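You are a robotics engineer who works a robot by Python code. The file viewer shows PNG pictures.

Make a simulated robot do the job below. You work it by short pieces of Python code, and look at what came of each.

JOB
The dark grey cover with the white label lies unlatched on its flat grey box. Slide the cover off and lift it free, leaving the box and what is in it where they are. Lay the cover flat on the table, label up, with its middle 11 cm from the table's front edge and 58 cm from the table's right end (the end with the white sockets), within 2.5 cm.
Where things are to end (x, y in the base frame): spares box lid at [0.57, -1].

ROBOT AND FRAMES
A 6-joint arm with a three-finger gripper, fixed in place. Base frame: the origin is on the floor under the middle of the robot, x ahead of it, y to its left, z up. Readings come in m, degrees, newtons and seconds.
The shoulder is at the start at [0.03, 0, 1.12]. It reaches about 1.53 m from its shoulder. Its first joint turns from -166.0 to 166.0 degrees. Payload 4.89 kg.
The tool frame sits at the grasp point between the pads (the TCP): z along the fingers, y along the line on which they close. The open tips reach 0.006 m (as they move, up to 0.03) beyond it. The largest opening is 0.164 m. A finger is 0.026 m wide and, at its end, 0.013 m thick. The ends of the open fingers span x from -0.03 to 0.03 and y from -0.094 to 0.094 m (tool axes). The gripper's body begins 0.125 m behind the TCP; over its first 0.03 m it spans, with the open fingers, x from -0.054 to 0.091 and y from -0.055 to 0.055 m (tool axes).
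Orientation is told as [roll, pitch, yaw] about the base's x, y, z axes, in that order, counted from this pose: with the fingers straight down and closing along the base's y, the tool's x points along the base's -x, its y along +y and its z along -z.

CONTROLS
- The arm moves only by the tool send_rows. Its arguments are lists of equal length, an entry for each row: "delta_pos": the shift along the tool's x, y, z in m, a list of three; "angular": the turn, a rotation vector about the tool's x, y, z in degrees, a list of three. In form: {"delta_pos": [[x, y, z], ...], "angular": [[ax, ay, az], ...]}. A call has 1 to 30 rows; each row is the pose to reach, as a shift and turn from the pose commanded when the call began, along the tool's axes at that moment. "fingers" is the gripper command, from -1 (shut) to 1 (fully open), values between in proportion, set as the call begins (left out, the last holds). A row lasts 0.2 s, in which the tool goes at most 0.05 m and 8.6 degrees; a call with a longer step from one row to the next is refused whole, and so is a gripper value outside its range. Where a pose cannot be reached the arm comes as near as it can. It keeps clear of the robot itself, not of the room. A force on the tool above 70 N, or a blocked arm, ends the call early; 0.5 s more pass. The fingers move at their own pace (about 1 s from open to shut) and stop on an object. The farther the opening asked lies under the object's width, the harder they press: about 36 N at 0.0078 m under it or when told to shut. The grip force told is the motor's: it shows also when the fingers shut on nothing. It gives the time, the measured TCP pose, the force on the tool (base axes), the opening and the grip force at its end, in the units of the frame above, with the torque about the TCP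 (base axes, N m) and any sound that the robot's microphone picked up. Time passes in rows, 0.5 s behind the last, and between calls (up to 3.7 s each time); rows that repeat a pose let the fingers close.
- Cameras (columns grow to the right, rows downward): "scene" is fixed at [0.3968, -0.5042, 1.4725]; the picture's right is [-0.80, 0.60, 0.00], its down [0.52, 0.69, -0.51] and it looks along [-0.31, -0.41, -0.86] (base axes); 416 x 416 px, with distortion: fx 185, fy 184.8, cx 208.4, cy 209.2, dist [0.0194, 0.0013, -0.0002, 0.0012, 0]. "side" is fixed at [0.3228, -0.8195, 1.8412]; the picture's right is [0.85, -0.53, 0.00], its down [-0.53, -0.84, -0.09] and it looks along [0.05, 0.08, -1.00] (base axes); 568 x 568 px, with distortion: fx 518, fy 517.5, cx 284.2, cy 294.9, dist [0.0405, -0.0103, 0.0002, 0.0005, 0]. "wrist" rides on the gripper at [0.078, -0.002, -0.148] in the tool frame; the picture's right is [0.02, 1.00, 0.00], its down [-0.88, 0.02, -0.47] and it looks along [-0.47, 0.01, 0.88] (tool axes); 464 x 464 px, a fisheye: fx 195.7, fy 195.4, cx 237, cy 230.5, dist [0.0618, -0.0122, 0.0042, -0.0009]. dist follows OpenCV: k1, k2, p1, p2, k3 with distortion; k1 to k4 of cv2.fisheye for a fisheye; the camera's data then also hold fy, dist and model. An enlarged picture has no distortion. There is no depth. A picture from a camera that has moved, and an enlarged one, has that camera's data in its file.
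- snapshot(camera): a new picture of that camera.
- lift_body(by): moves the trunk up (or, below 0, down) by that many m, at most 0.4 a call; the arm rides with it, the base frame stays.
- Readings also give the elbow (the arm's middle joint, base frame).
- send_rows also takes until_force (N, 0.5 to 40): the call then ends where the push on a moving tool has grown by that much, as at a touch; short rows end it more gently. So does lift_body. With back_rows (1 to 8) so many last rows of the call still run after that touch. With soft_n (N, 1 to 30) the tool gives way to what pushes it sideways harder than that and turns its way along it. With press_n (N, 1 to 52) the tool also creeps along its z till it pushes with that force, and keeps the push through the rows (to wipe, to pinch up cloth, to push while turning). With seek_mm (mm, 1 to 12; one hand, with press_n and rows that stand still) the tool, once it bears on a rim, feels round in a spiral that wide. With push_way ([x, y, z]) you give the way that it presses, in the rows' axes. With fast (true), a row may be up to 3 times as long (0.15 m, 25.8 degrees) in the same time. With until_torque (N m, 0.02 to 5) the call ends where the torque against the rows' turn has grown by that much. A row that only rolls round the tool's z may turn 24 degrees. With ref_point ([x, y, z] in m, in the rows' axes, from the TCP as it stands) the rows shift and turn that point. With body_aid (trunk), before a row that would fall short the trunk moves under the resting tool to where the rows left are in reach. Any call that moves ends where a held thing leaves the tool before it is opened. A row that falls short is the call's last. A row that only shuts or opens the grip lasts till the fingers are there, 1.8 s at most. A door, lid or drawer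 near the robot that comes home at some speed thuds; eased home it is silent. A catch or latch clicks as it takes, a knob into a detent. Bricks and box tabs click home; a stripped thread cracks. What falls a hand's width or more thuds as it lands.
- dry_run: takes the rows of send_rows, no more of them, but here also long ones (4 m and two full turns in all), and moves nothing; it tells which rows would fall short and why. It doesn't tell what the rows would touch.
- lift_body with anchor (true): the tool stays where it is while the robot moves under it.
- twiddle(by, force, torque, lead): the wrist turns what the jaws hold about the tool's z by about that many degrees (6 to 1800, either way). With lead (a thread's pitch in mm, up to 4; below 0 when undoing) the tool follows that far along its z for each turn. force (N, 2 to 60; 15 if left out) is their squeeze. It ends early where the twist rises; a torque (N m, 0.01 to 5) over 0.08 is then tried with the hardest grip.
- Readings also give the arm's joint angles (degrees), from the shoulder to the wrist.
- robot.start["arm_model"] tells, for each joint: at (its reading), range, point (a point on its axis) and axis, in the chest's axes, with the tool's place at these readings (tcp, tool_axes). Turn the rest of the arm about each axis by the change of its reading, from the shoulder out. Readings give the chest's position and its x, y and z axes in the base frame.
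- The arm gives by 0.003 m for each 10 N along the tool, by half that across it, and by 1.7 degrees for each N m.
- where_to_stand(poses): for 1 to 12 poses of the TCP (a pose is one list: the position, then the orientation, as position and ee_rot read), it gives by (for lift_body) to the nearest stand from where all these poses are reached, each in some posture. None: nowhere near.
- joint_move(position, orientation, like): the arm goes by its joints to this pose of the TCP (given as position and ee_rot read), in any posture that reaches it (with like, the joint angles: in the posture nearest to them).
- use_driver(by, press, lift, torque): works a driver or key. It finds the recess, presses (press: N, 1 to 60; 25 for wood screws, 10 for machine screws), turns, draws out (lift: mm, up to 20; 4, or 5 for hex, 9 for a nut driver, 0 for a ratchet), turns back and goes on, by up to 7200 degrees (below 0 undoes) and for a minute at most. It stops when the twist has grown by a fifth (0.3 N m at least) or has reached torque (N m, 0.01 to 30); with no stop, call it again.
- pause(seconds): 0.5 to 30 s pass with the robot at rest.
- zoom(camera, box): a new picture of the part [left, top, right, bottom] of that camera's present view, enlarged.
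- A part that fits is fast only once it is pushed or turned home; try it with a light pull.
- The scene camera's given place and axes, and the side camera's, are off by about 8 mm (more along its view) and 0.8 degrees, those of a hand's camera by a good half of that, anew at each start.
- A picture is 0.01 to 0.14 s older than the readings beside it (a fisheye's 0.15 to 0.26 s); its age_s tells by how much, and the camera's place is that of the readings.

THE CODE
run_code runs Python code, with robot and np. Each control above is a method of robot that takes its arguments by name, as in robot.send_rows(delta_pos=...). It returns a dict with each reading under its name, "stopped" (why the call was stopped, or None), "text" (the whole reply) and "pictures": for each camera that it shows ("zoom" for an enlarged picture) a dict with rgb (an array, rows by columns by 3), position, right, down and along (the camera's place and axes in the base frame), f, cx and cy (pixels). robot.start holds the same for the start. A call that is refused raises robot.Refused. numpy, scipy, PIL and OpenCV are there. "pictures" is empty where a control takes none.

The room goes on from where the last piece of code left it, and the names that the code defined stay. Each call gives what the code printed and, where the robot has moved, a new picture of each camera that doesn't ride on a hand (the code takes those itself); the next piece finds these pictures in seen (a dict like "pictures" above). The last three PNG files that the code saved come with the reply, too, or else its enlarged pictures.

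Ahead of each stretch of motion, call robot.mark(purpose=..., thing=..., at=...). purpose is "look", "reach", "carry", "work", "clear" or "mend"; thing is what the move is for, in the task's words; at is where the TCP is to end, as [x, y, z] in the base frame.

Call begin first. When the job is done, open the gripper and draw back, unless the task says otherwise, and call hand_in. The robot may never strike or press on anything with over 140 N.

Request:
begin()

```text
The code runs in /workdir/runs/start0.
time: 0.0
position: [0.1035, -0.4852, 1.0312]
ee_rot: [0.0, 0.0, 0.0]
ft_force: [0.0, -0.3, 0.3]
wrist_torque: [0.02, 0.02, 0.01]
opening: 0.1635
grasp_force: 0.0
joint angles: [81.3, 0.3, 0.0, 134.8, 0.0, 90.0, -81.3]
elbow: [0.0304, 0.0001, 1.7153]
trunk travel left (down, up): [-0.167, 0.223]
chest position: [0.0005, -0.001, 1.1204]
chest axes: [[1.0, 0.0002, 0.0], [-0.0002, 1.0, 0.0], [0.0, 0.0, 1.0]]
at 0 s; pictures: scene, side
```

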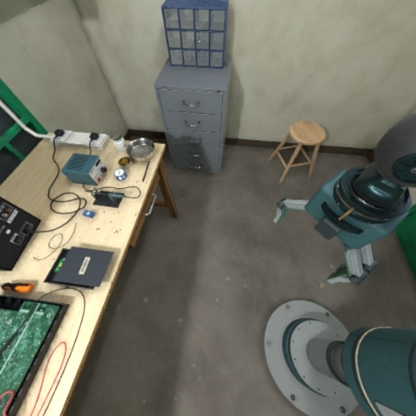

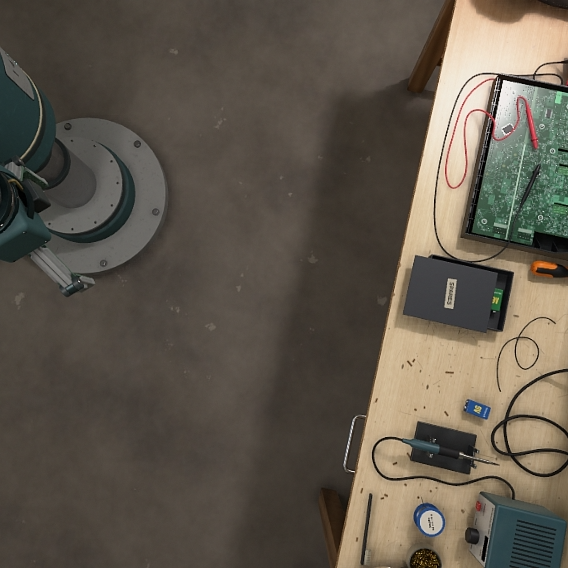

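```python
from PIL import Image
print(robot.start.keys())
print(robot.start['arm_model'])
for k,v in robot.start['pictures'].items():
    print(k,{a:b for a,b in v.items() if a!='rgb'})
z1=robot.zoom(camera='side',box=[390,230,530,370])
z2=robot.zoom(camera='scene',box=[35,225,125,315])
for z in (z1,z2):
    p=z['pictures']['zoom']; print({a:b for a,b in p.items() if a!='rgb'},p['rgb'].shape)
```

```text
dict_keys(['stopped', 'text', 'time', 'position', 'ee_rot', 'ft_force', 'wrist_torque', 'opening', 'grasp_force', 'joint angles', 'elbow', 'trunk travel left (down, up)', 'chest position', 'chest axes', 'pictures', 'arm_model'])
{'at': [81.31, 0.25, 0.0, 134.77, 0.0, 90.0, -81.32], 'range': [[-164.0, 164.0], [-52.0, 84.0], [0.0, 0.0], [28.0, 167.0], [-164.0, 164.0], [-115.0, 115.0], [-172.0, 172.0]], 'point': [[0.03, 0.0, -0.178], [0.03, 0.0, 0.0], [0.0301, -0.0008, 0.1778], [0.0304, -0.0026, 0.5928], [0.0891, -0.3866, 0.2075], [0.1042, -0.4855, 0.2074], [0.1042, -0.4855, 0.1424]], 'axis': [[0.0, 0.0, -1.0], [0.0, 0.0, 0.0], [0.0, 0.0, 0.0], [0.0, 0.0, 0.0], [0.151, -0.9885, 0.0], [0.9885, 0.151, 0.0], [0.0, 0.0, -1.0]], 'slides': [False, False, False, False, False, False, False], 'tcp': [0.1042, -0.4855, -0.0896], 'tool_axes': [[-1.0, -0.0002, 0.0], [-0.0002, 1.0, 0.0], [0.0, 0.0, -1.0]]}
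scene {'position': array([ 0.3968, -0.5042,  1.4725]), 'right': array([-0.7967,  0.6043,  0.    ]), 'down': array([ 0.5202,  0.6858, -0.5091]), 'along': array([-0.3076, -0.4056, -0.8607]), 'f': 185.0, 'cx': 208.4, 'cy': 209.2, 'fy': 184.8, 'dist': array([ 0.0194,  0.0013, -0.0002,  0.0012,  0.    ]), 'model': 'radial', 'age_s': 0.079}
wrist {'position': array([ 0.0242, -0.487 ,  1.1788]), 'right': array([-2.230e-02,  9.998e-01, -4.000e-04]), 'down': array([0.8809, 0.0198, 0.4729]), 'along': array([ 0.4728,  0.0103, -0.8811]), 'f': 195.7, 'cx': 237.0, 'cy': 230.5, 'fy': 195.4, 'dist': array([ 0.0618, -0.0122,  0.0042, -0.0009]), 'model': 'fisheye', 'age_s': 0.22}
side {'position': array([ 0.3228, -0.8195,  1.8412]), 'right': array([ 0.8473, -0.531 ,  0.    ]), 'down': array([-0.5287, -0.8436, -0.0936]), 'along': array([ 0.0497,  0.0793, -0.9956]), 'f': 518.0, 'cx': 284.2, 'cy': 294.9, 'fy': 517.5, 'dist': array([ 0.0405, -0.0103,  0.0002,  0.0005,  0.    ]), 'model': 'radial', 'age_s': 0.049}
{'position': array([ 0.3228, -0.8195,  1.8412]), 'right': array([ 0.8473, -0.531 ,  0.    ]), 'down': array([-0.5287, -0.8436, -0.0936]), 'along': array([ 0.0497,  0.0793, -0.9956]), 'f': 2105.0, 'cx': -425.5, 'cy': 263.2, 'age_s': 0.049} (568, 568, 3)
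{'position': array([ 0.3968, -0.5042,  1.4725]), 'right': array([-0.7967,  0.6043,  0.    ]), 'down': array([ 0.5202,  0.6858, -0.5091]), 'along': array([-0.3076, -0.4056, -0.8607]), 'f': 861.5, 'cx': 798.6, 'cy': -72.9, 'age_s': 0.079} (416, 416, 3)
at 0 s; pictures: 002_zoom.png, 003_zoom.png
```

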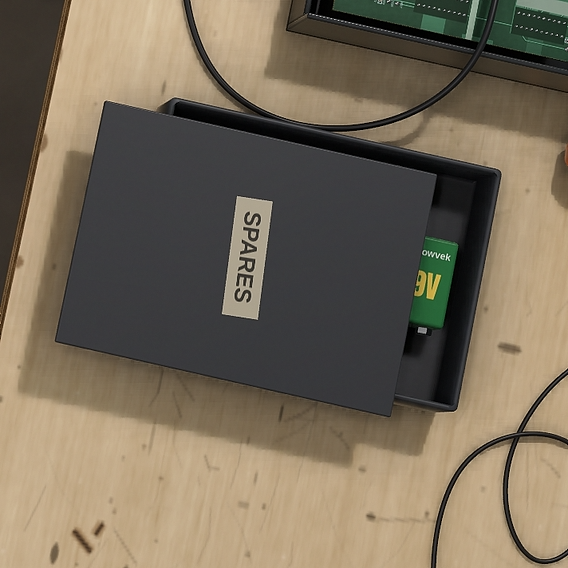

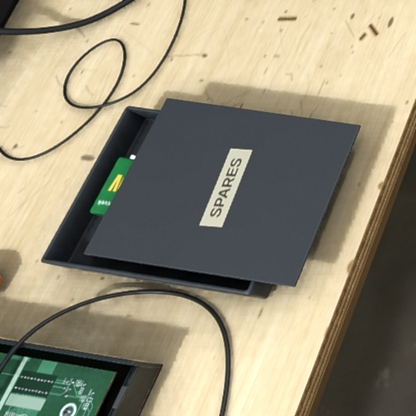

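```python
import cv2
def ray(p,uv):
    u,v=uv
    K=np.array([[p['f'],0,p['cx']],[0,p.get('fy',p['f']),p['cy']],[0,0,1]])
    pt=np.array([[[u,v]]],float)
    if p.get('model')=='fisheye':
        x,y=cv2.fisheye.undistortPoints(pt,K,np.array(p['dist'],float))[0,0]
    elif 'dist' in p:
        x,y=cv2.undistortPoints(pt,K,np.array(p['dist'],float))[0,0]
    else:
        x,y=(u-p['cx'])/p['f'],(v-p['cy'])/p.get('fy',p['f'])
    d=x*np.array(p['right'])+y*np.array(p['down'])+np.array(p['along'])
    return np.array(p['position'],float),d/np.linalg.norm(d)
def tri(obs):
    A=np.zeros((3,3));b=np.zeros(3);rs=[]
    for p,uv in obs:
        o,d=ray(p,uv);M=np.eye(3)-np.outer(d,d);A+=M;b+=M@o;rs.append((o,M))
    X=np.linalg.solve(A,b)
    return X,[float(np.linalg.norm(M@(X-o))) for o,M in rs]
def onz(p,uv,z):
    o,d=ray(p,uv);return o+d*(z-o[2])/d[2]
def proj(p,X):
    X=np.array(X,float)-p['position']
    c=np.array([X@p['right'],X@p['down'],X@p['along']])
    K=np.array([[p['f'],0,p['cx']],[0,p.get('fy',p['f']),p['cy']],[0,0,1]])
    if p.get('model')=='fisheye':
        return cv2.fisheye.projectPoints(c.reshape(1,1,3),np.zeros(3),np.zeros(3),K,np.array(p['dist'],float))[0].ravel()
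    return cv2.projectPoints(c.reshape(1,1,3),np.zeros(3),np.zeros(3),K,np.array(p.get('dist',np.zeros(5)),float))[0].ravel()
np.set_printoptions(precision=4,suppress=True)
S=z1['pictures']['zoom'];C=z2['pictures']['zoom']
prs=[((105,101),(296,286)),((436,174),(84,253)),((391,416),(165,98)),((55,342),(360,125)),((501,170),(41,260)),((456,410),(127,106)),((172,97),(269,297))]
P=[]
for a,b in prs:
    X,e=tri([(S,a),(C,b)]);P.append(X);print(X,np.round(e,4))
for i in range(4):print(np.linalg.norm(P[i]-P[(i+1)%4]))
print('table marks')
for a,b in [((82,541),(372,27)),((509,347),(83,55)),((100,530),(366,34))]:
    print(tri([(S,a),(C,b)]))
zs=[robot.zoom(camera='side',box=[340,290,540,490]),robot.zoom(camera='scene',box=[40,160,160,280]),robot.zoom(camera='scene',box=[70,240,125,295])]
```

```text
[ 0.6432 -0.8087  0.7815] [0.0053 0.0053]
[ 0.7645 -0.9297  0.7807] [0.0058 0.0058]
[ 0.6769 -1.0185  0.7806] [0.0053 0.0053]
[ 0.555  -0.8973  0.7819] [0.0045 0.0045]
[ 0.7943 -0.946   0.7778] [0.0064 0.0064]
[ 0.7073 -1.0345  0.7756] [0.0061 0.0061]
[ 0.6771 -0.8256  0.755 ] [0.0101 0.0101]
0.17130475336822523
0.12474073328514099
0.17190684935840522
0.1250112817614109
table marks
(array([ 0.5161, -0.9913,  0.7573]), [0.004732409228945892, 0.004732409228945759])
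(array([ 0.6806, -0.9978,  0.9044]), [0.020134189746547626, 0.020134189746547553])
(array([ 0.5261, -0.9922,  0.7516]), [0.006664270599872748, 0.006664270599872787])
at 0 s; pictures: 004_zoom.png, 005_zoom.png, 006_zoom.png
```

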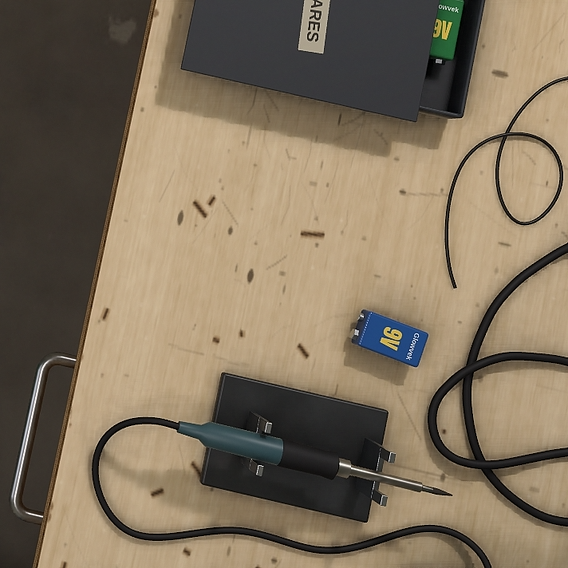

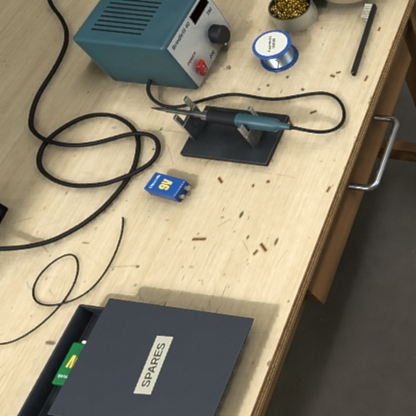

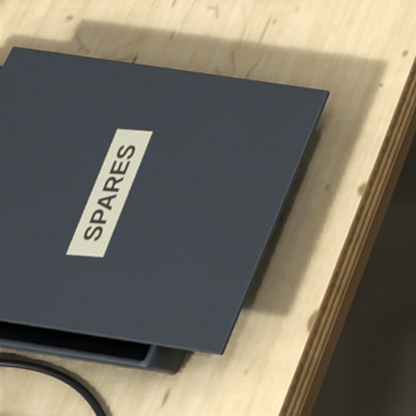

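```python
w0=robot.snapshot(camera='wrist')['pictures']['wrist']
def save(p,name,s=2):
    im=Image.fromarray(p['rgb'] if isinstance(p,dict) else p);im=im.resize((im.width*s,im.height*s),Image.LANCZOS);im.save(name)
save(w0,'w0.png')
g1=robot.zoom(camera='scene',box=[265,160,405,300])['pictures']['zoom'];save(g1,'g1.png')
g2=robot.zoom(camera='side',box=[0,190,120,310])['pictures']['zoom'];save(g2,'g2.png',1)
```

```text
at 0 s; pictures: w0.png, g1.png, g2.png
```

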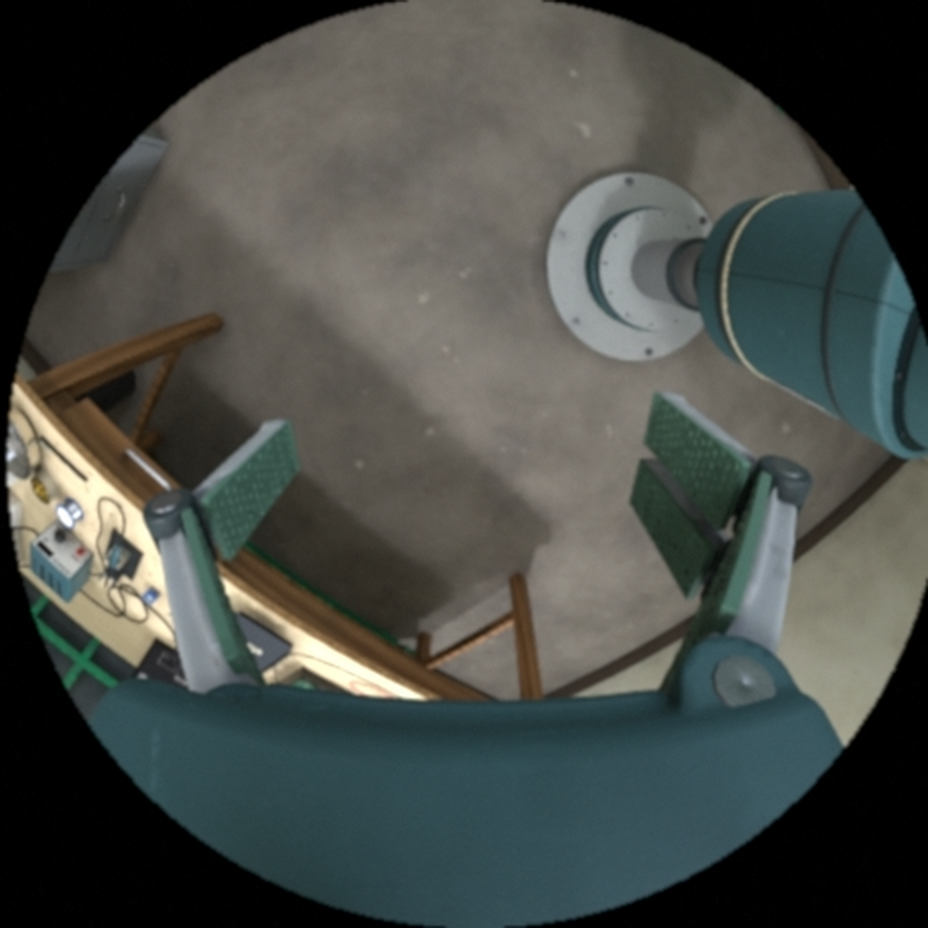

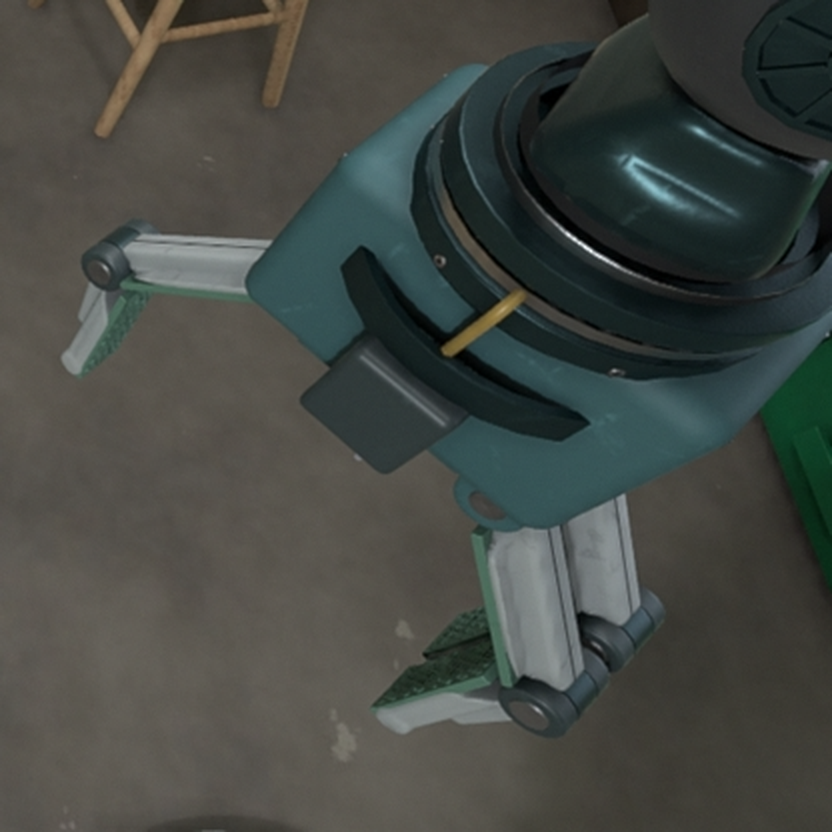

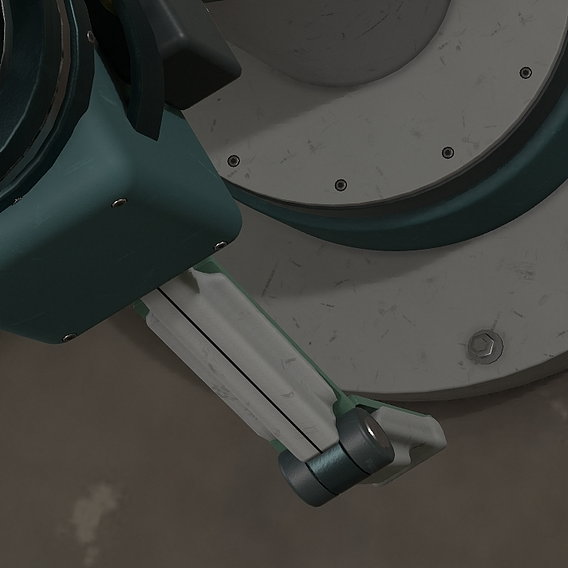

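```python
S2=zs[0]['pictures']['zoom'];C2=zs[1]['pictures']['zoom'];C3=zs[2]['pictures']['zoom']
for a,b in [((312,234),(199,239)),((303,350),(219,179)),((200,209),(264,248)),((105,314),(324,202)),((216,340),(262,187)),((250,276),(240,218))]:
    print(tri([(S2,a),(C2,b)]))
zt=0.752
U=np.array([1,-1,0])/2**.5;V=np.array([1,1,0])/2**.5
def uv(X):return np.array([X@U,X@V,X[2]])
print('edge',[uv(onz(S2,q,zt)) for q in [(157,0),(98,283),(38,567)]])
print('lid/box',[uv(p) for p in P])
print('target',uv(np.array([.57,-1,zt])))
print('blue batt',[uv(onz(S2,q,zt+.017)) for q in [(366,310),(429,332),(418,367),(352,343),(357,315)]])
print('stand',[uv(onz(S2,q,zt+.01)) for q in [(224,373),(388,410)]])
print('wire',[uv(onz(S2,q,zt)) for q in [(455,288),(447,220),(460,165)]])
e=robot.zoom(camera='scene',box=[30,110,180,260])['pictures']['zoom'];save(e,'e.png')
b1=robot.zoom(camera='side',box=[400,235,470,305])['pictures']['zoom'];save(b1,'b1.png')
b2=robot.zoom(camera='scene',box=[75,262,115,302])['pictures']['zoom'];save(b2,'b2.png')
print(robot.where_to_stand(poses=[[.61,-.864,.79,0,0,135],[.52,-.95,.765,0,0,135]])['text'])
```

```text
(array([ 0.5765, -1.0512,  0.75  ]), [0.00513411086298592, 0.0051341108629858806])
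(array([ 0.524 , -1.1159,  0.7536]), [0.004996000008364261, 0.004996000008364385])
(array([ 0.5176, -0.9927,  0.7482]), [0.004935682259976429, 0.00493568225997647])
(array([ 0.426 , -1.0249,  0.7205]), [0.0012271012307337838, 0.0012271012307338658])
(array([ 0.4812, -1.0798,  0.7414]), [0.0002653405573224745, 0.00026534055732227083])
(array([ 0.5246, -1.0541,  0.7419]), [0.0033792054260579547, 0.0033792054260578723])
edge [array([ 1.0088, -0.1893,  0.752 ]), array([ 1.0093, -0.4016,  0.752 ]), array([ 1.0092, -0.6074,  0.752 ])]
lid/box [array([ 1.0267, -0.117 ,  0.7815]), array([ 1.198 , -0.1168,  0.7807]), array([ 1.1989, -0.2415,  0.7806]), array([ 1.027 , -0.2421,  0.7819]), array([ 1.2306, -0.1073,  0.7778]), array([ 1.2317, -0.2313,  0.7756]), array([ 1.0626, -0.105 ,  0.755 ])]
target [ 1.1102 -0.3041  0.752 ]
blue batt [array([ 1.1969, -0.3766,  0.769 ]), array([ 1.2437, -0.3818,  0.769 ]), array([ 1.2407, -0.4077,  0.769 ]), array([ 1.1916, -0.4017,  0.769 ]), array([ 1.1913, -0.3815,  0.769 ])]
stand [array([ 1.1087, -0.4433,  0.762 ]), array([ 1.2283, -0.4425,  0.762 ])]
wire [array([ 1.2631, -0.3471,  0.752 ]), array([ 1.2483, -0.3001,  0.752 ]), array([ 1.2501, -0.2587,  0.752 ])]
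by: 0.0
at 0 s; pictures: scene, side, e.png, b1.png, b2.png
```

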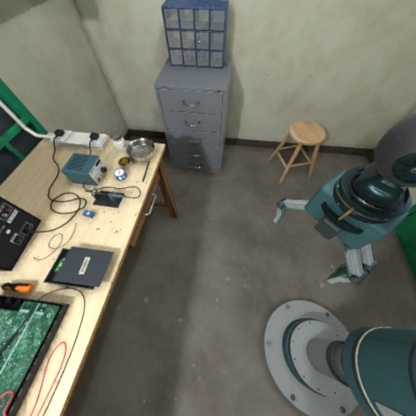

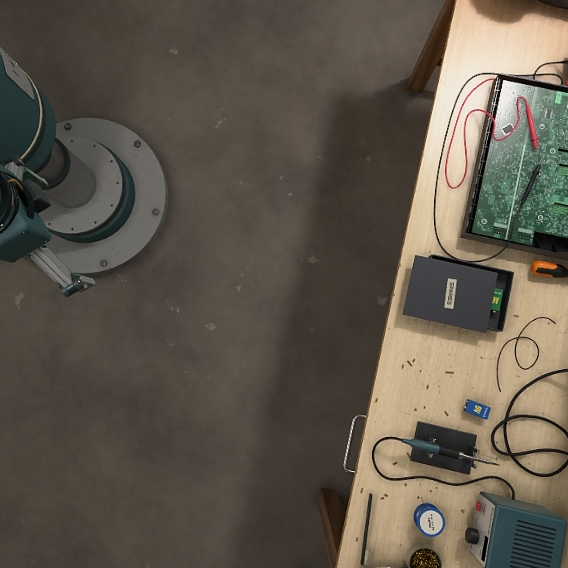

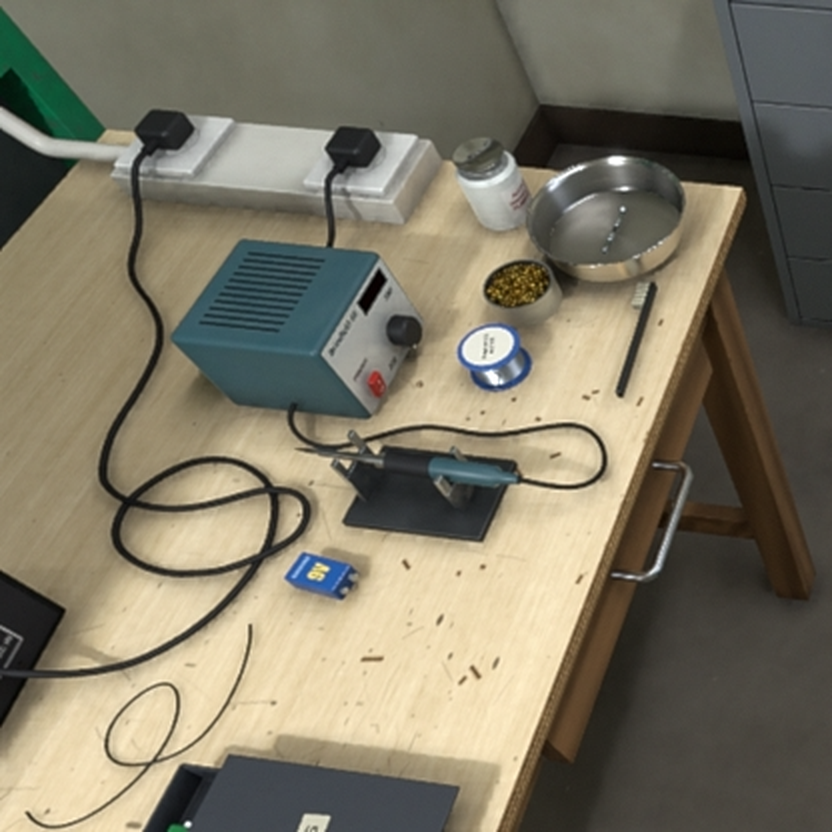

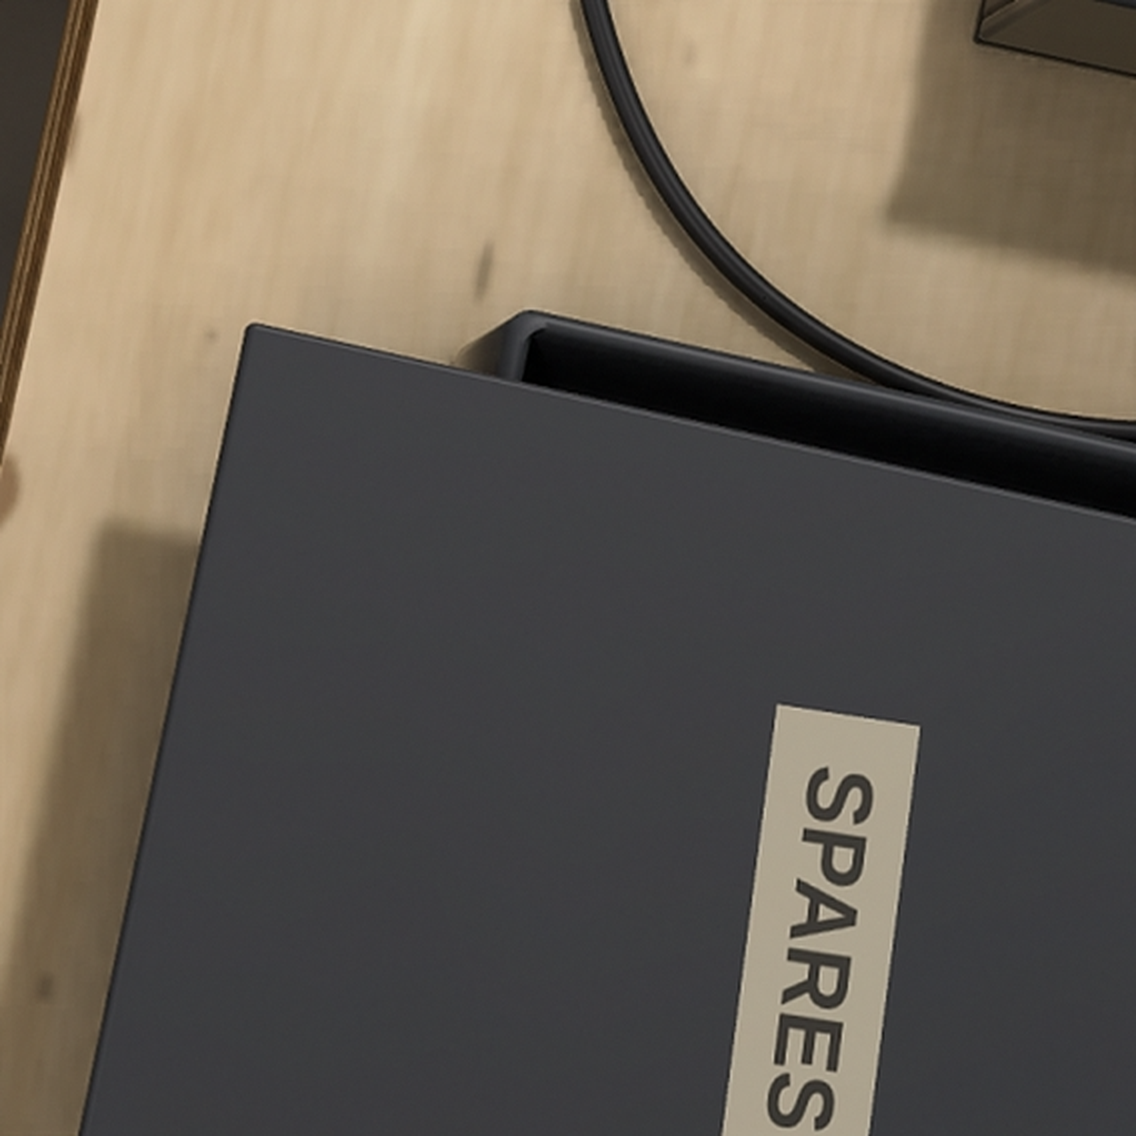

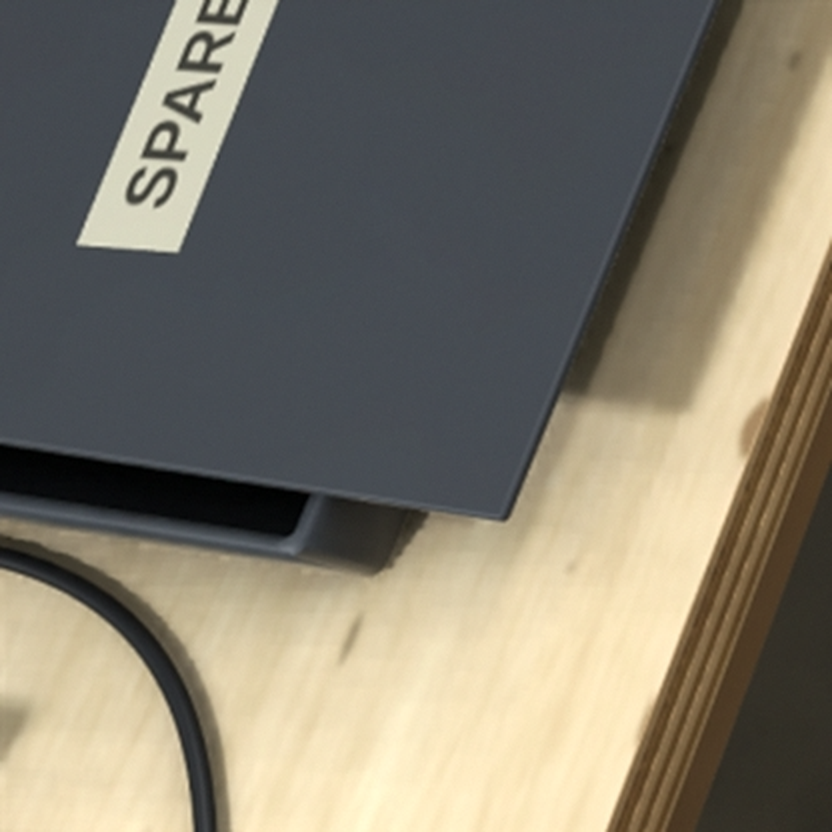

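```python
from scipy.spatial.transform import Rotation as Rot, Slerp
R0=np.diag([-1.,1,-1])
def Rof(rpy):return Rot.from_euler('xyz',rpy,degrees=True).as_matrix()@R0
def W(u,v,z):return u*U+v*V+np.array([0,0,z])
cmd={'p':np.array(robot.start['position'],float),'R':Rof(robot.start['ee_rot'])}
def rows(ps,Rs):
    dp=[(cmd['R'].T@(np.array(p)-cmd['p'])).tolist() for p in ps]
    an=[Rot.from_matrix(cmd['R'].T@R).as_rotvec(degrees=True).tolist() for R in Rs]
    return dp,an
def send(ps,Rs,**k):
    dp,an=rows(ps,Rs)
    r=robot.send_rows(delta_pos=dp,angular=an,**k)
    if r['stopped']: cmd['p']=np.array(r['position']);cmd['R']=Rof(r['ee_rot'])
    else: cmd['p']=np.array(ps[-1]);cmd['R']=Rs[-1]
    print(r['text']);print('uv',uv(np.array(r['position'])))
    return r
def trap(n,a=3):
    w=np.minimum(1,np.minimum(np.arange(1,n+1),np.arange(n,0,-1))/(a+1));return np.cumsum(w)/w.sum()
print('table corner',uv(onz(e,(742/2,187/2),.75)),uv(onz(e,(107/2,130/2),.75)),uv(onz(e,(499/2,830/2),.75)))
s=trap(30);p1=np.array([.565,-.835,.93])
ps=[cmd['p']+(p1-cmd['p'])*np.array([t,t,t**2]) for t in s]
dp=[(cmd['R'].T@(p-cmd['p'])).tolist() for p in ps];an=[[0,0,225*t] for t in s]
print(np.diff(s).max()*225)
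print(robot.dry_run(delta_pos=dp,angular=an)['text'])
```

```text
table corner [ 1.0006 -0.8951  0.75  ] [ 1.6993 -0.8898  0.75  ] [ 1.0011 -0.2262  0.75  ]
8.333333333333345
every row is in reach
at 0 s; pictures: scene, side
```

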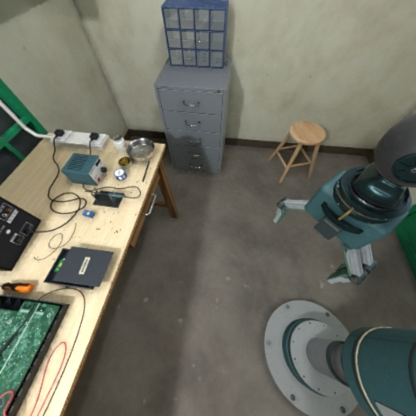

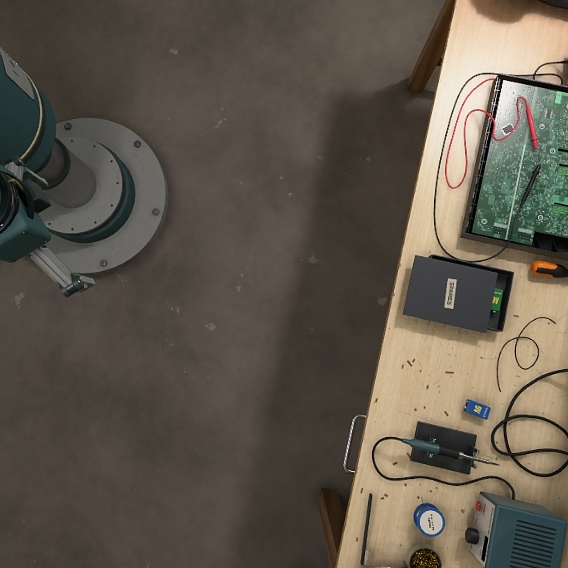

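```python
def zoom(cam,box,name=None,s=2):
    p=robot.zoom(camera=cam,box=box)['pictures']['zoom']
    if name: save(p,name,s)
    return p
Sref=zoom('side',[398,238,520,360]);Cref=zoom('scene',[40,228,118,306])
fL0=zoom('wrist',[85,200,175,290],'fL0.png');fR0=zoom('wrist',[290,185,400,305],'fR0.png')
for p in (fL0,fR0):print({a:b for a,b in p.items() if a!='rgb'},p['rgb'].shape)
```

```text
{'position': array([ 0.0242, -0.487 ,  1.1788]), 'right': array([-0.0223,  0.9998, -0.0004]), 'down': array([0.8809, 0.0198, 0.4729]), 'along': array([ 0.4728,  0.0103, -0.8811]), 'f': 721.9, 'cx': 699.2, 'cy': 163.5, 'age_s': 0.22} (464, 464, 3)
{'position': array([ 0.0242, -0.487 ,  1.1788]), 'right': array([-0.0223,  0.9998, -0.0004]), 'down': array([0.8809, 0.0198, 0.4729]), 'along': array([ 0.4728,  0.0103, -0.8811]), 'f': 565.2, 'cx': -156.6, 'cy': 173.5, 'age_s': 0.22} (464, 464, 3)
at 0 s; pictures: fL0.png, fR0.png
```

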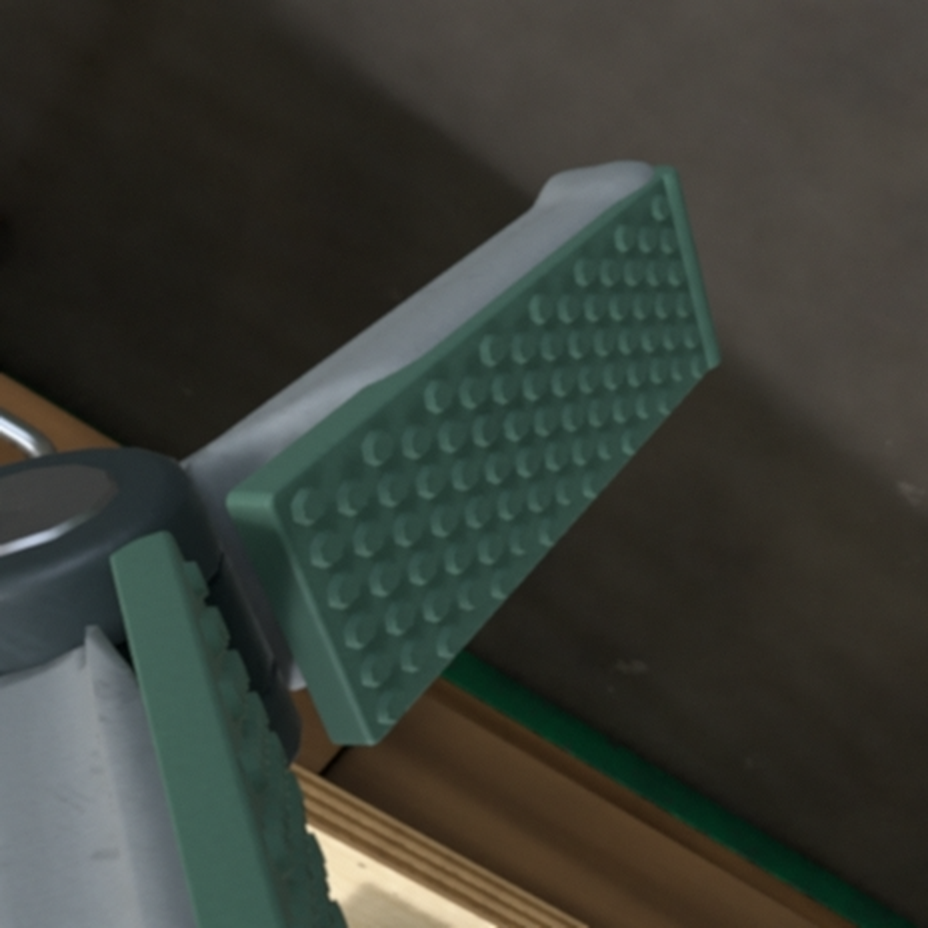

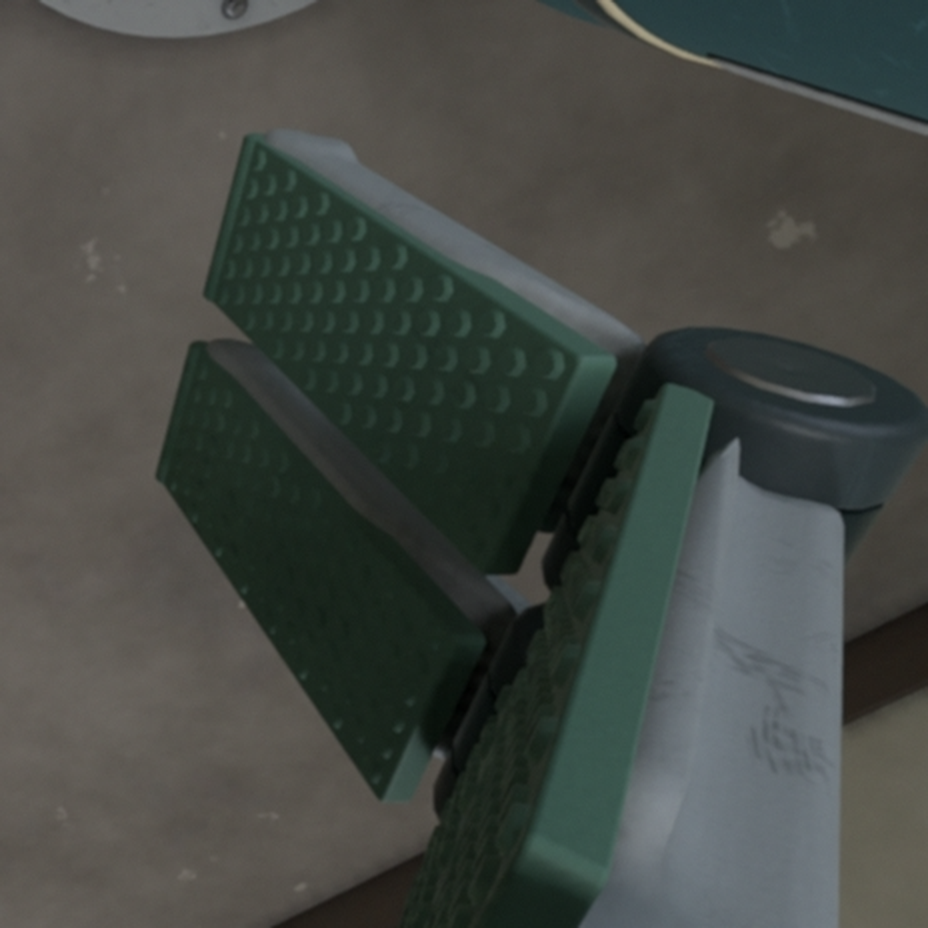

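```python
T0=(np.array(robot.start['position']),Rof(robot.start['ee_rot']))
def h(q,s=2):return ((q[0]+.5)/s-.5,(q[1]+.5)/s-.5)
def toolpt(p,q,T,y):
    o,d=ray(p,q);o=T[1].T@(o-T[0]);d=T[1].T@d;return o+d*(y-o[1])/d[1]
for q in [(675,167),(720,362),(273,497),(374,744)]:print(toolpt(fL0,h(q),T0,-.0818))
for q in [(245,135),(204,294),(191,343),(155,476),(580,358),(382,799)]:print(toolpt(fR0,h(q),T0,.0818))
robot.mark(purpose='reach',thing='dark grey cover',at=[.611,-.865,.795])
r1=robot.send_rows(delta_pos=dp,angular=an,fingers=0.72)
print(r1['text'])
cmd['p']=p1.copy();cmd['R']=Rof([0,0,135])
w1=robot.snapshot(camera='wrist')['pictures']['wrist'];save(w1,'w1.png')
```

```text
[ 0.0167 -0.0818  0.0038]
[-0.0085 -0.0818  0.0039]
[ 0.0174 -0.0818 -0.0615]
[-0.0064 -0.0818 -0.0618]
[0.0298 0.0818 0.0147]
[0.0038 0.0818 0.0144]
[-0.005   0.0818  0.0144]
[-0.0313  0.0818  0.0147]
[ 0.0309  0.0818 -0.056 ]
[-0.0279  0.0818 -0.0561]
time: 6.4
position: [0.5653, -0.8349, 0.9312]
ee_rot: [-0.2, -0.2, 135.0]
ft_force: [1.3, 0.1, -0.6]
wrist_torque: [0.08, -0.01, 0.01]
opening: 0.1409
grasp_force: 0.1
joint angles: [57.4, 47.1, 0.0, 122.9, 0.0, 90.2, 167.6]
elbow: [0.2653, -0.3673, 1.5251]
joints allow a turn about the tool's z of: [0.0, -340.0]
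trunk travel left (down, up): [-0.167, 0.223]
chest position: [0.0005, -0.0012, 1.1204]
chest axes: [[1.0, 0.0, 0.0001], [0.0, 1.0, 0.0002], [-0.0001, -0.0002, 1.0]]
at 6 s; pictures: scene, side, w1.png
```

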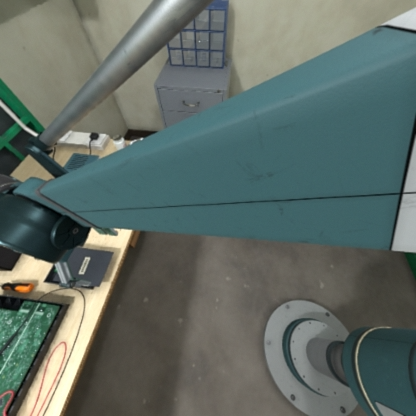

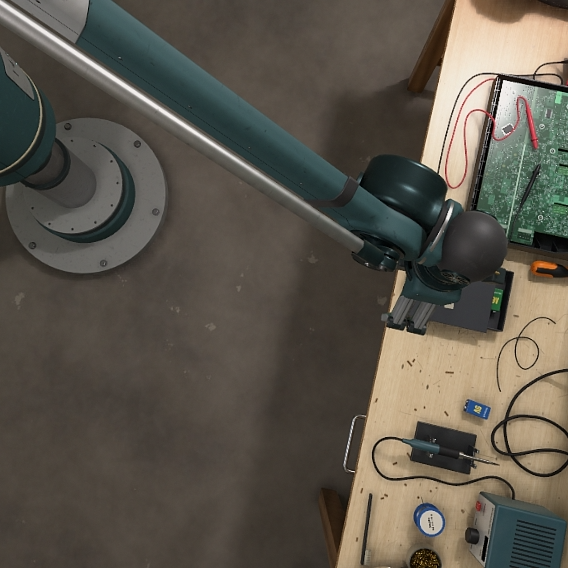

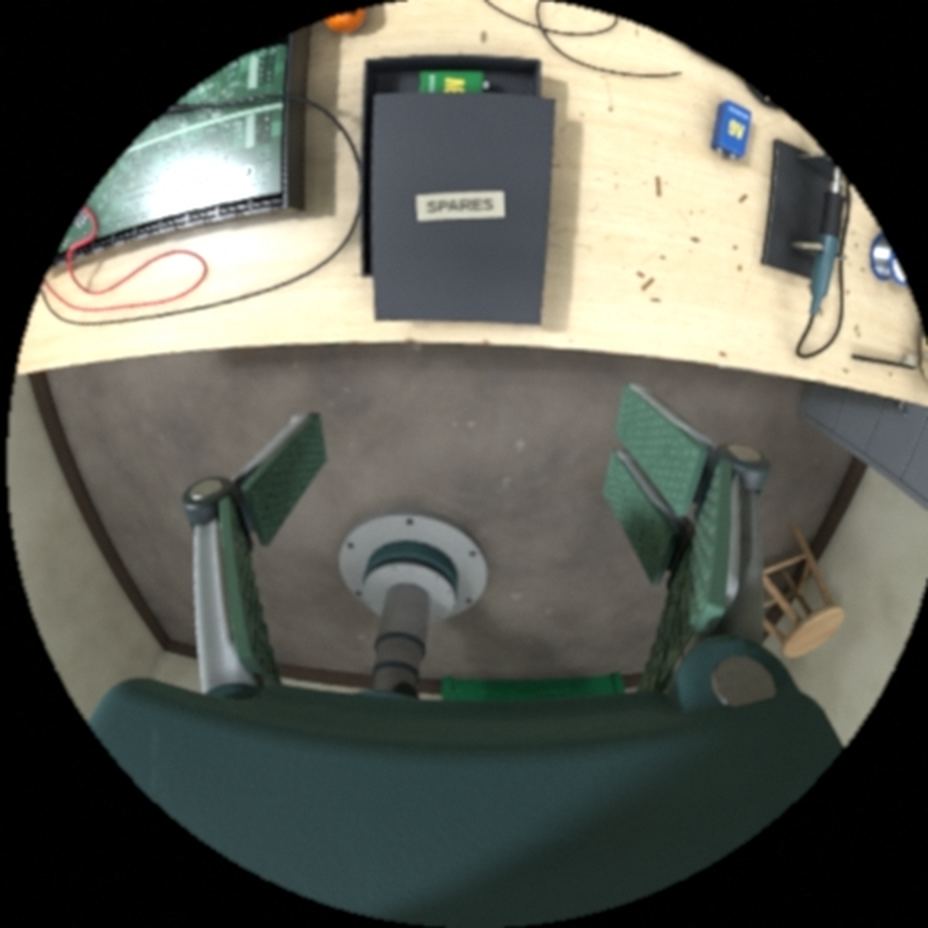

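```python
T1=(np.array(r1['position']),Rof(r1['ee_rot']))
L1=zoom('wrist',[160,22,305,175],'L1.png')
F1=zoom('wrist',[135,130,335,330],'F1.png')
C1=zoom('scene',[45,215,125,295],'C1.png')
S1=zoom('side',[375,270,455,350])
fL1=zoom('wrist',[110,195,190,275]);fR1=zoom('wrist',[280,185,360,265])
```

```text
at 6 s; pictures: L1.png, F1.png, C1.png
```

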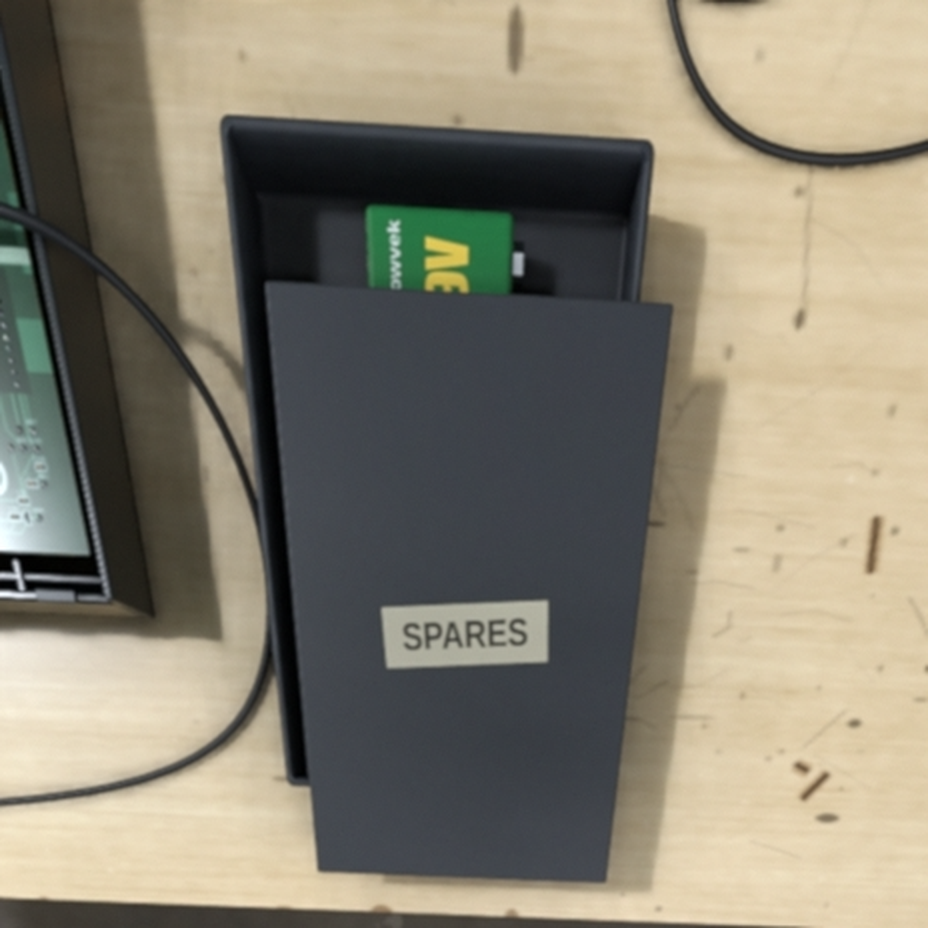

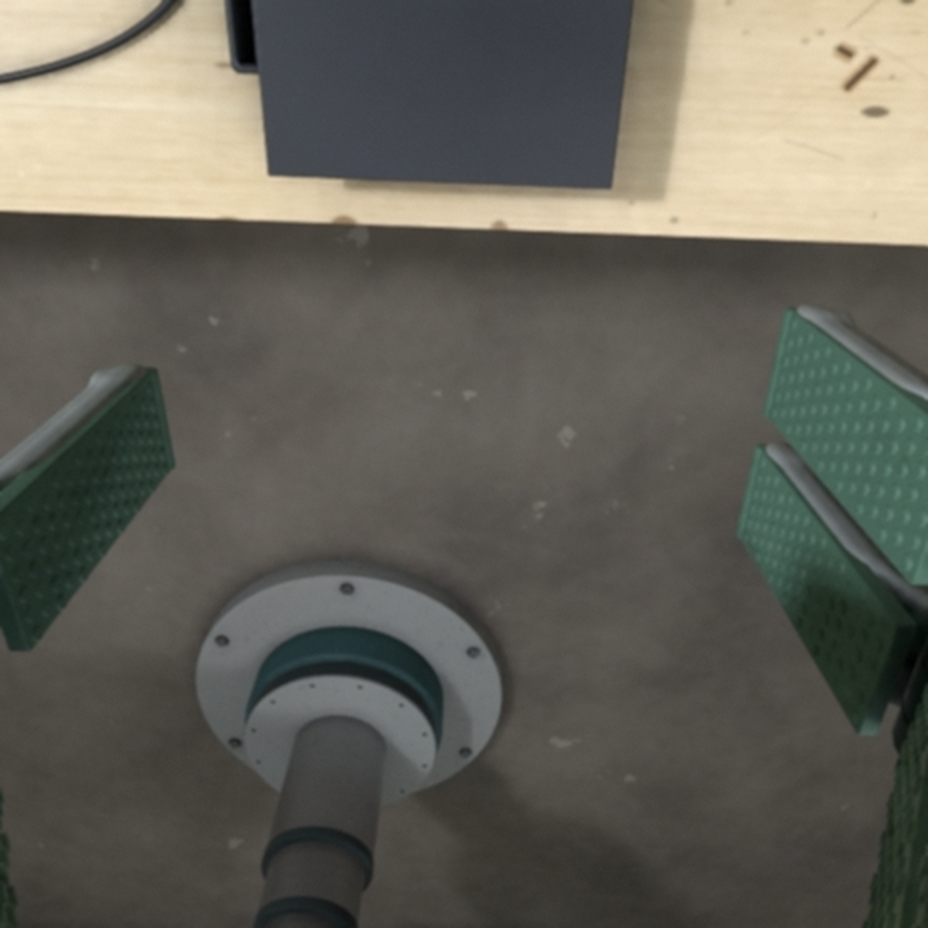

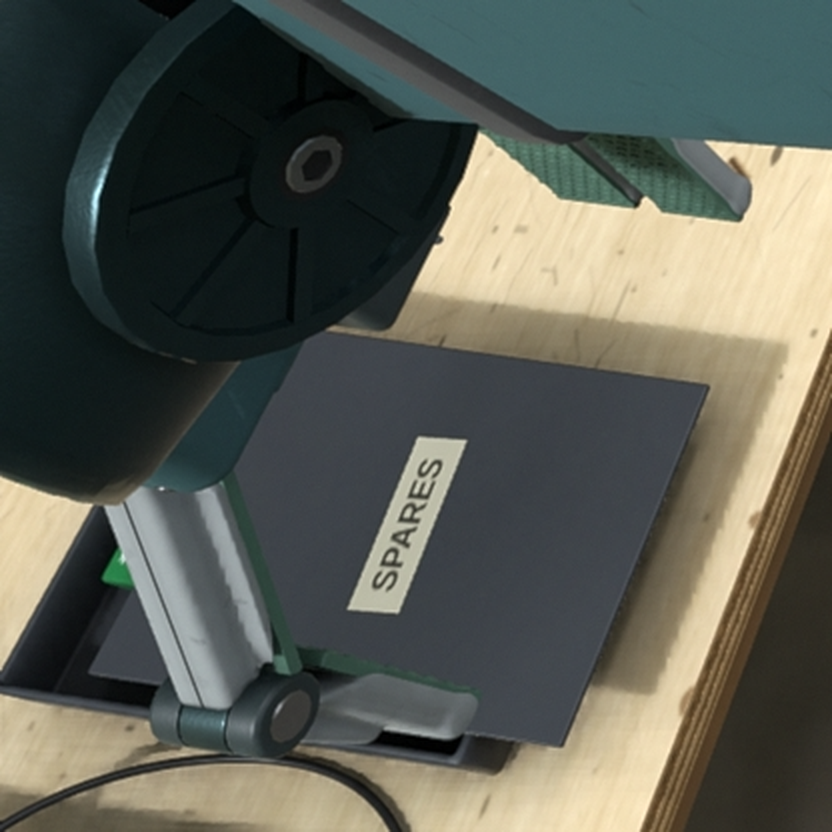

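```python
from scipy.optimize import least_squares
OBS=[] # (camera, picture, toolpose, name, pixel, sigma)
def add(cam,p,T,d,s=2,sig=.7):
    for n,q in d.items():OBS.append((cam,p,T,n,np.array(h(q,s)),sig))
add('side',S,None,dict(lFL=(105,101),lBL=(436,174),lBR=(391,416),lFR=(55.5,342),bBL=(501.5,169.5),bBR=(457,411),bFL=(172,96.5),aBL=(272,201),aFL=(237,196),aFR=(221,315),aBR=(257,320),t1=(82,541),t2=(509,347),t5=(54,553)),1,1)
add('side',b1,None,dict(lFL=(247,322),bFL=(521,308),aFL=(777,703),aBL=(920,725)),2,1)
add('side',S2,None,dict(t3=(312,234),t4=(303,350),t1=(200,209)),1,1)
add('scene',C,None,dict(lFL=(295,286),lBL=(84,253),lBR=(165,98),lFR=(360,125),bBL=(40,261),bBR=(127,106),t1=(372,27)),1,1)
add('scene',C2,None,dict(t3=(199,239),t4=(219,179),t1=(264,248)),1,1)
add('scene',C1,T1,dict(lFL=(563,746),lFR=(708,385),lBL=(89,673),aBL=(347,609),aFL=(399,613),aFR=(467,439),aBR=(417,436),f1_5=(740,221),f1_2=(558,198),f1_1=(479,691)),2,1)
add('wrist',L1,T1,dict(lFL=(318,870),lBL=(265,282),lBR=(672,304),lFR=(606,881),bBL=(220,114),bBR=(654,140),bFL=(288,784),aBL=(381,606),aBR=(548,600),aFR=(548,662),aFL=(386,668),t1=(815,786),t2=(516,38),t3=(873,544),t5=(826,818)))
add('wrist',F1,T1,dict(lFL=(268,175),lFR=(612,188),bFL=(232,72),t1=(861,74),t5=(875,111),f1_0=(157,368),f1_1=(175,465),f1_2=(788,309),f1_3=(764,413),f1_4=(757,446),f1_5=(737,535)))
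add('wrist',fL0,T0,dict(f0_0=(675,167),f0_1=(720,362)),2,1.5)
add('wrist',fR0,T0,dict(f0_2=(245,135),f0_3=(204,294),f0_4=(191,343),f0_5=(155,476)),2,1.5)
OPEN={0:.1635,1:.1409}
FX=[(.013,-1),(-.013,-1),(.0295,1),(.0035,1),(-.0035,1),(-.0295,1)]
par={'side':np.zeros(6),'scene':np.zeros(6),'wrist':np.zeros(6),'lid':np.array([1.113,-.179,.781,0,.172,.125]),'box':np.array([1.146,-.169,0]),'zt':np.array([.75]),'fg':np.array([.013,.0165,0.])}
def point(n,x,T):
    if n[0] in 'lb':
        u,v,z,a,L,Wd=x['lid']
        if n[0]=='b':u,v,a=x['box'];z=z-.002
        du=L/2*(1 if n[1]=='B' else -1);dv=Wd/2*(1 if n[2]=='L' else -1)
        return W(u+du*np.cos(a)-dv*np.sin(a),v+du*np.sin(a)+dv*np.cos(a),z)
    if n[0]=='a':return W(*x[n],x['lid'][2])
    if n[0]=='t':return W(*x[n],x['zt'][0])
    k,i=map(int,n[1:].split('_'));hw,c,dy=x['fg']
    fx=[hw,-hw,c+hw,c-hw,-c+hw,-c-hw][i]
    return T[0]+T[1]@np.array([fx,FX[i][1]*(OPEN[k]/2+dy),x['tip%d'%k][0]])
def corr(cam,p,T,x=None):
    x=par if x is None else x
    c=x[cam];dt=c[:3];dR=Rot.from_rotvec(c[3:]).as_matrix()
    if cam=='wrist':dt=T[1]@dt;dR=T[1]@dR@T[1].T
    q=dict(p);q['position']=p['position']+dt
    for k in('right','down','along'):q[k]=dR@p[k]
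    return q
def solve(show=True):
    for o in OBS:
        n=o[3]
        if n[0] in 'at' and n not in par:par[n]=uv(onz(o[1],o[4],.78 if n[0]=='a' else .75))[:2]
        if n[0]=='f':par.setdefault('tip'+n[1:].split('_')[0],np.array([.01]))
    keys=list(par);idx=np.cumsum([0]+[len(par[k]) for k in keys])
    def un(v):return {k:v[idx[i]:idx[i+1]] for i,k in enumerate(keys)}
    def res(v):
        x=un(v);r=[]
        for cam,p,T,n,q,sg in OBS:r+=list((proj(corr(cam,p,T,x),point(n,x,T))-q)/sg)
        for cam,a,b in(('side',.008,.8),('scene',.008,.8),('wrist',.004,.45)):r+=list(x[cam][:3]/a)+list(x[cam][3:]/np.radians(b))
        r+=list((x['fg']-[.013,.017,0])/.0005)
        return np.array(r)
    o=least_squares(res,np.concatenate([par[k] for k in keys]),x_scale=.001,loss='soft_l1',f_scale=2)
    par.update(un(o.x));cov=np.linalg.inv(o.jac.T@o.jac);sd=un(np.sqrt(np.diag(cov)))
    for k in keys:
        if not(k[0] in 'at' and not k.startswith('tip')):print(k,par[k],'+-',sd[k])
    r=res(o.x)[:2*len(OBS)].reshape(-1,2);print('rms',r.std(),[(OBS[i][0],OBS[i][3],r[i].round(1)) for i in np.where(np.abs(r).max(1)>2)[0]])
solve()
```

```text
side [-0.0005  0.0073 -0.0023 -0.0036  0.005  -0.0127] +- [0.0051 0.0063 0.0053 0.0057 0.0047 0.0029]
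scene [-0.0015  0.0084  0.0004 -0.0063 -0.0075 -0.0068] +- [0.0024 0.003  0.0042 0.004  0.0036 0.0027]
wrist [-0.001  -0.0009 -0.0005 -0.0066 -0.0085 -0.0046] +- [0.0009 0.0008 0.0036 0.0035 0.0039 0.0021]
lid [ 1.1106 -0.1814  0.7818 -0.0077  0.1706  0.1251] +- [0.001  0.0004 0.0046 0.0027 0.0012 0.0009]
box [ 1.1435 -0.1719 -0.0104] +- [0.0012 0.0005 0.0031]
zt [0.7539] +- [0.0049]
fg [0.0127 0.0171 0.0005] +- [0.0001 0.0002 0.0004]
tip1 [0.0175] +- [0.004]
tip0 [0.0076] +- [0.004]
rms 1.2897933389600862 [('side', 'bFL', array([-2.3, -0.8])), ('wrist', 'f1_0', array([-2.7,  0.4])), ('wrist', 'f1_1', array([-2.5,  0.9])), ('wrist', 'f1_2', array([-2.1,  0.3])), ('wrist', 'f0_0', array([ 3.8, -1.2])), ('wrist', 'f0_1', array([ 3.2, -2.4])), ('wrist', 'f0_2', array([ 7. , -0.4])), ('wrist', 'f0_3', array([ 5.7, -0. ])), ('wrist', 'f0_4', array([5.3, 0.4])), ('wrist', 'f0_5', array([4.8, 0.3]))]
at 6 s; pictures: none, as the robot has not moved
```

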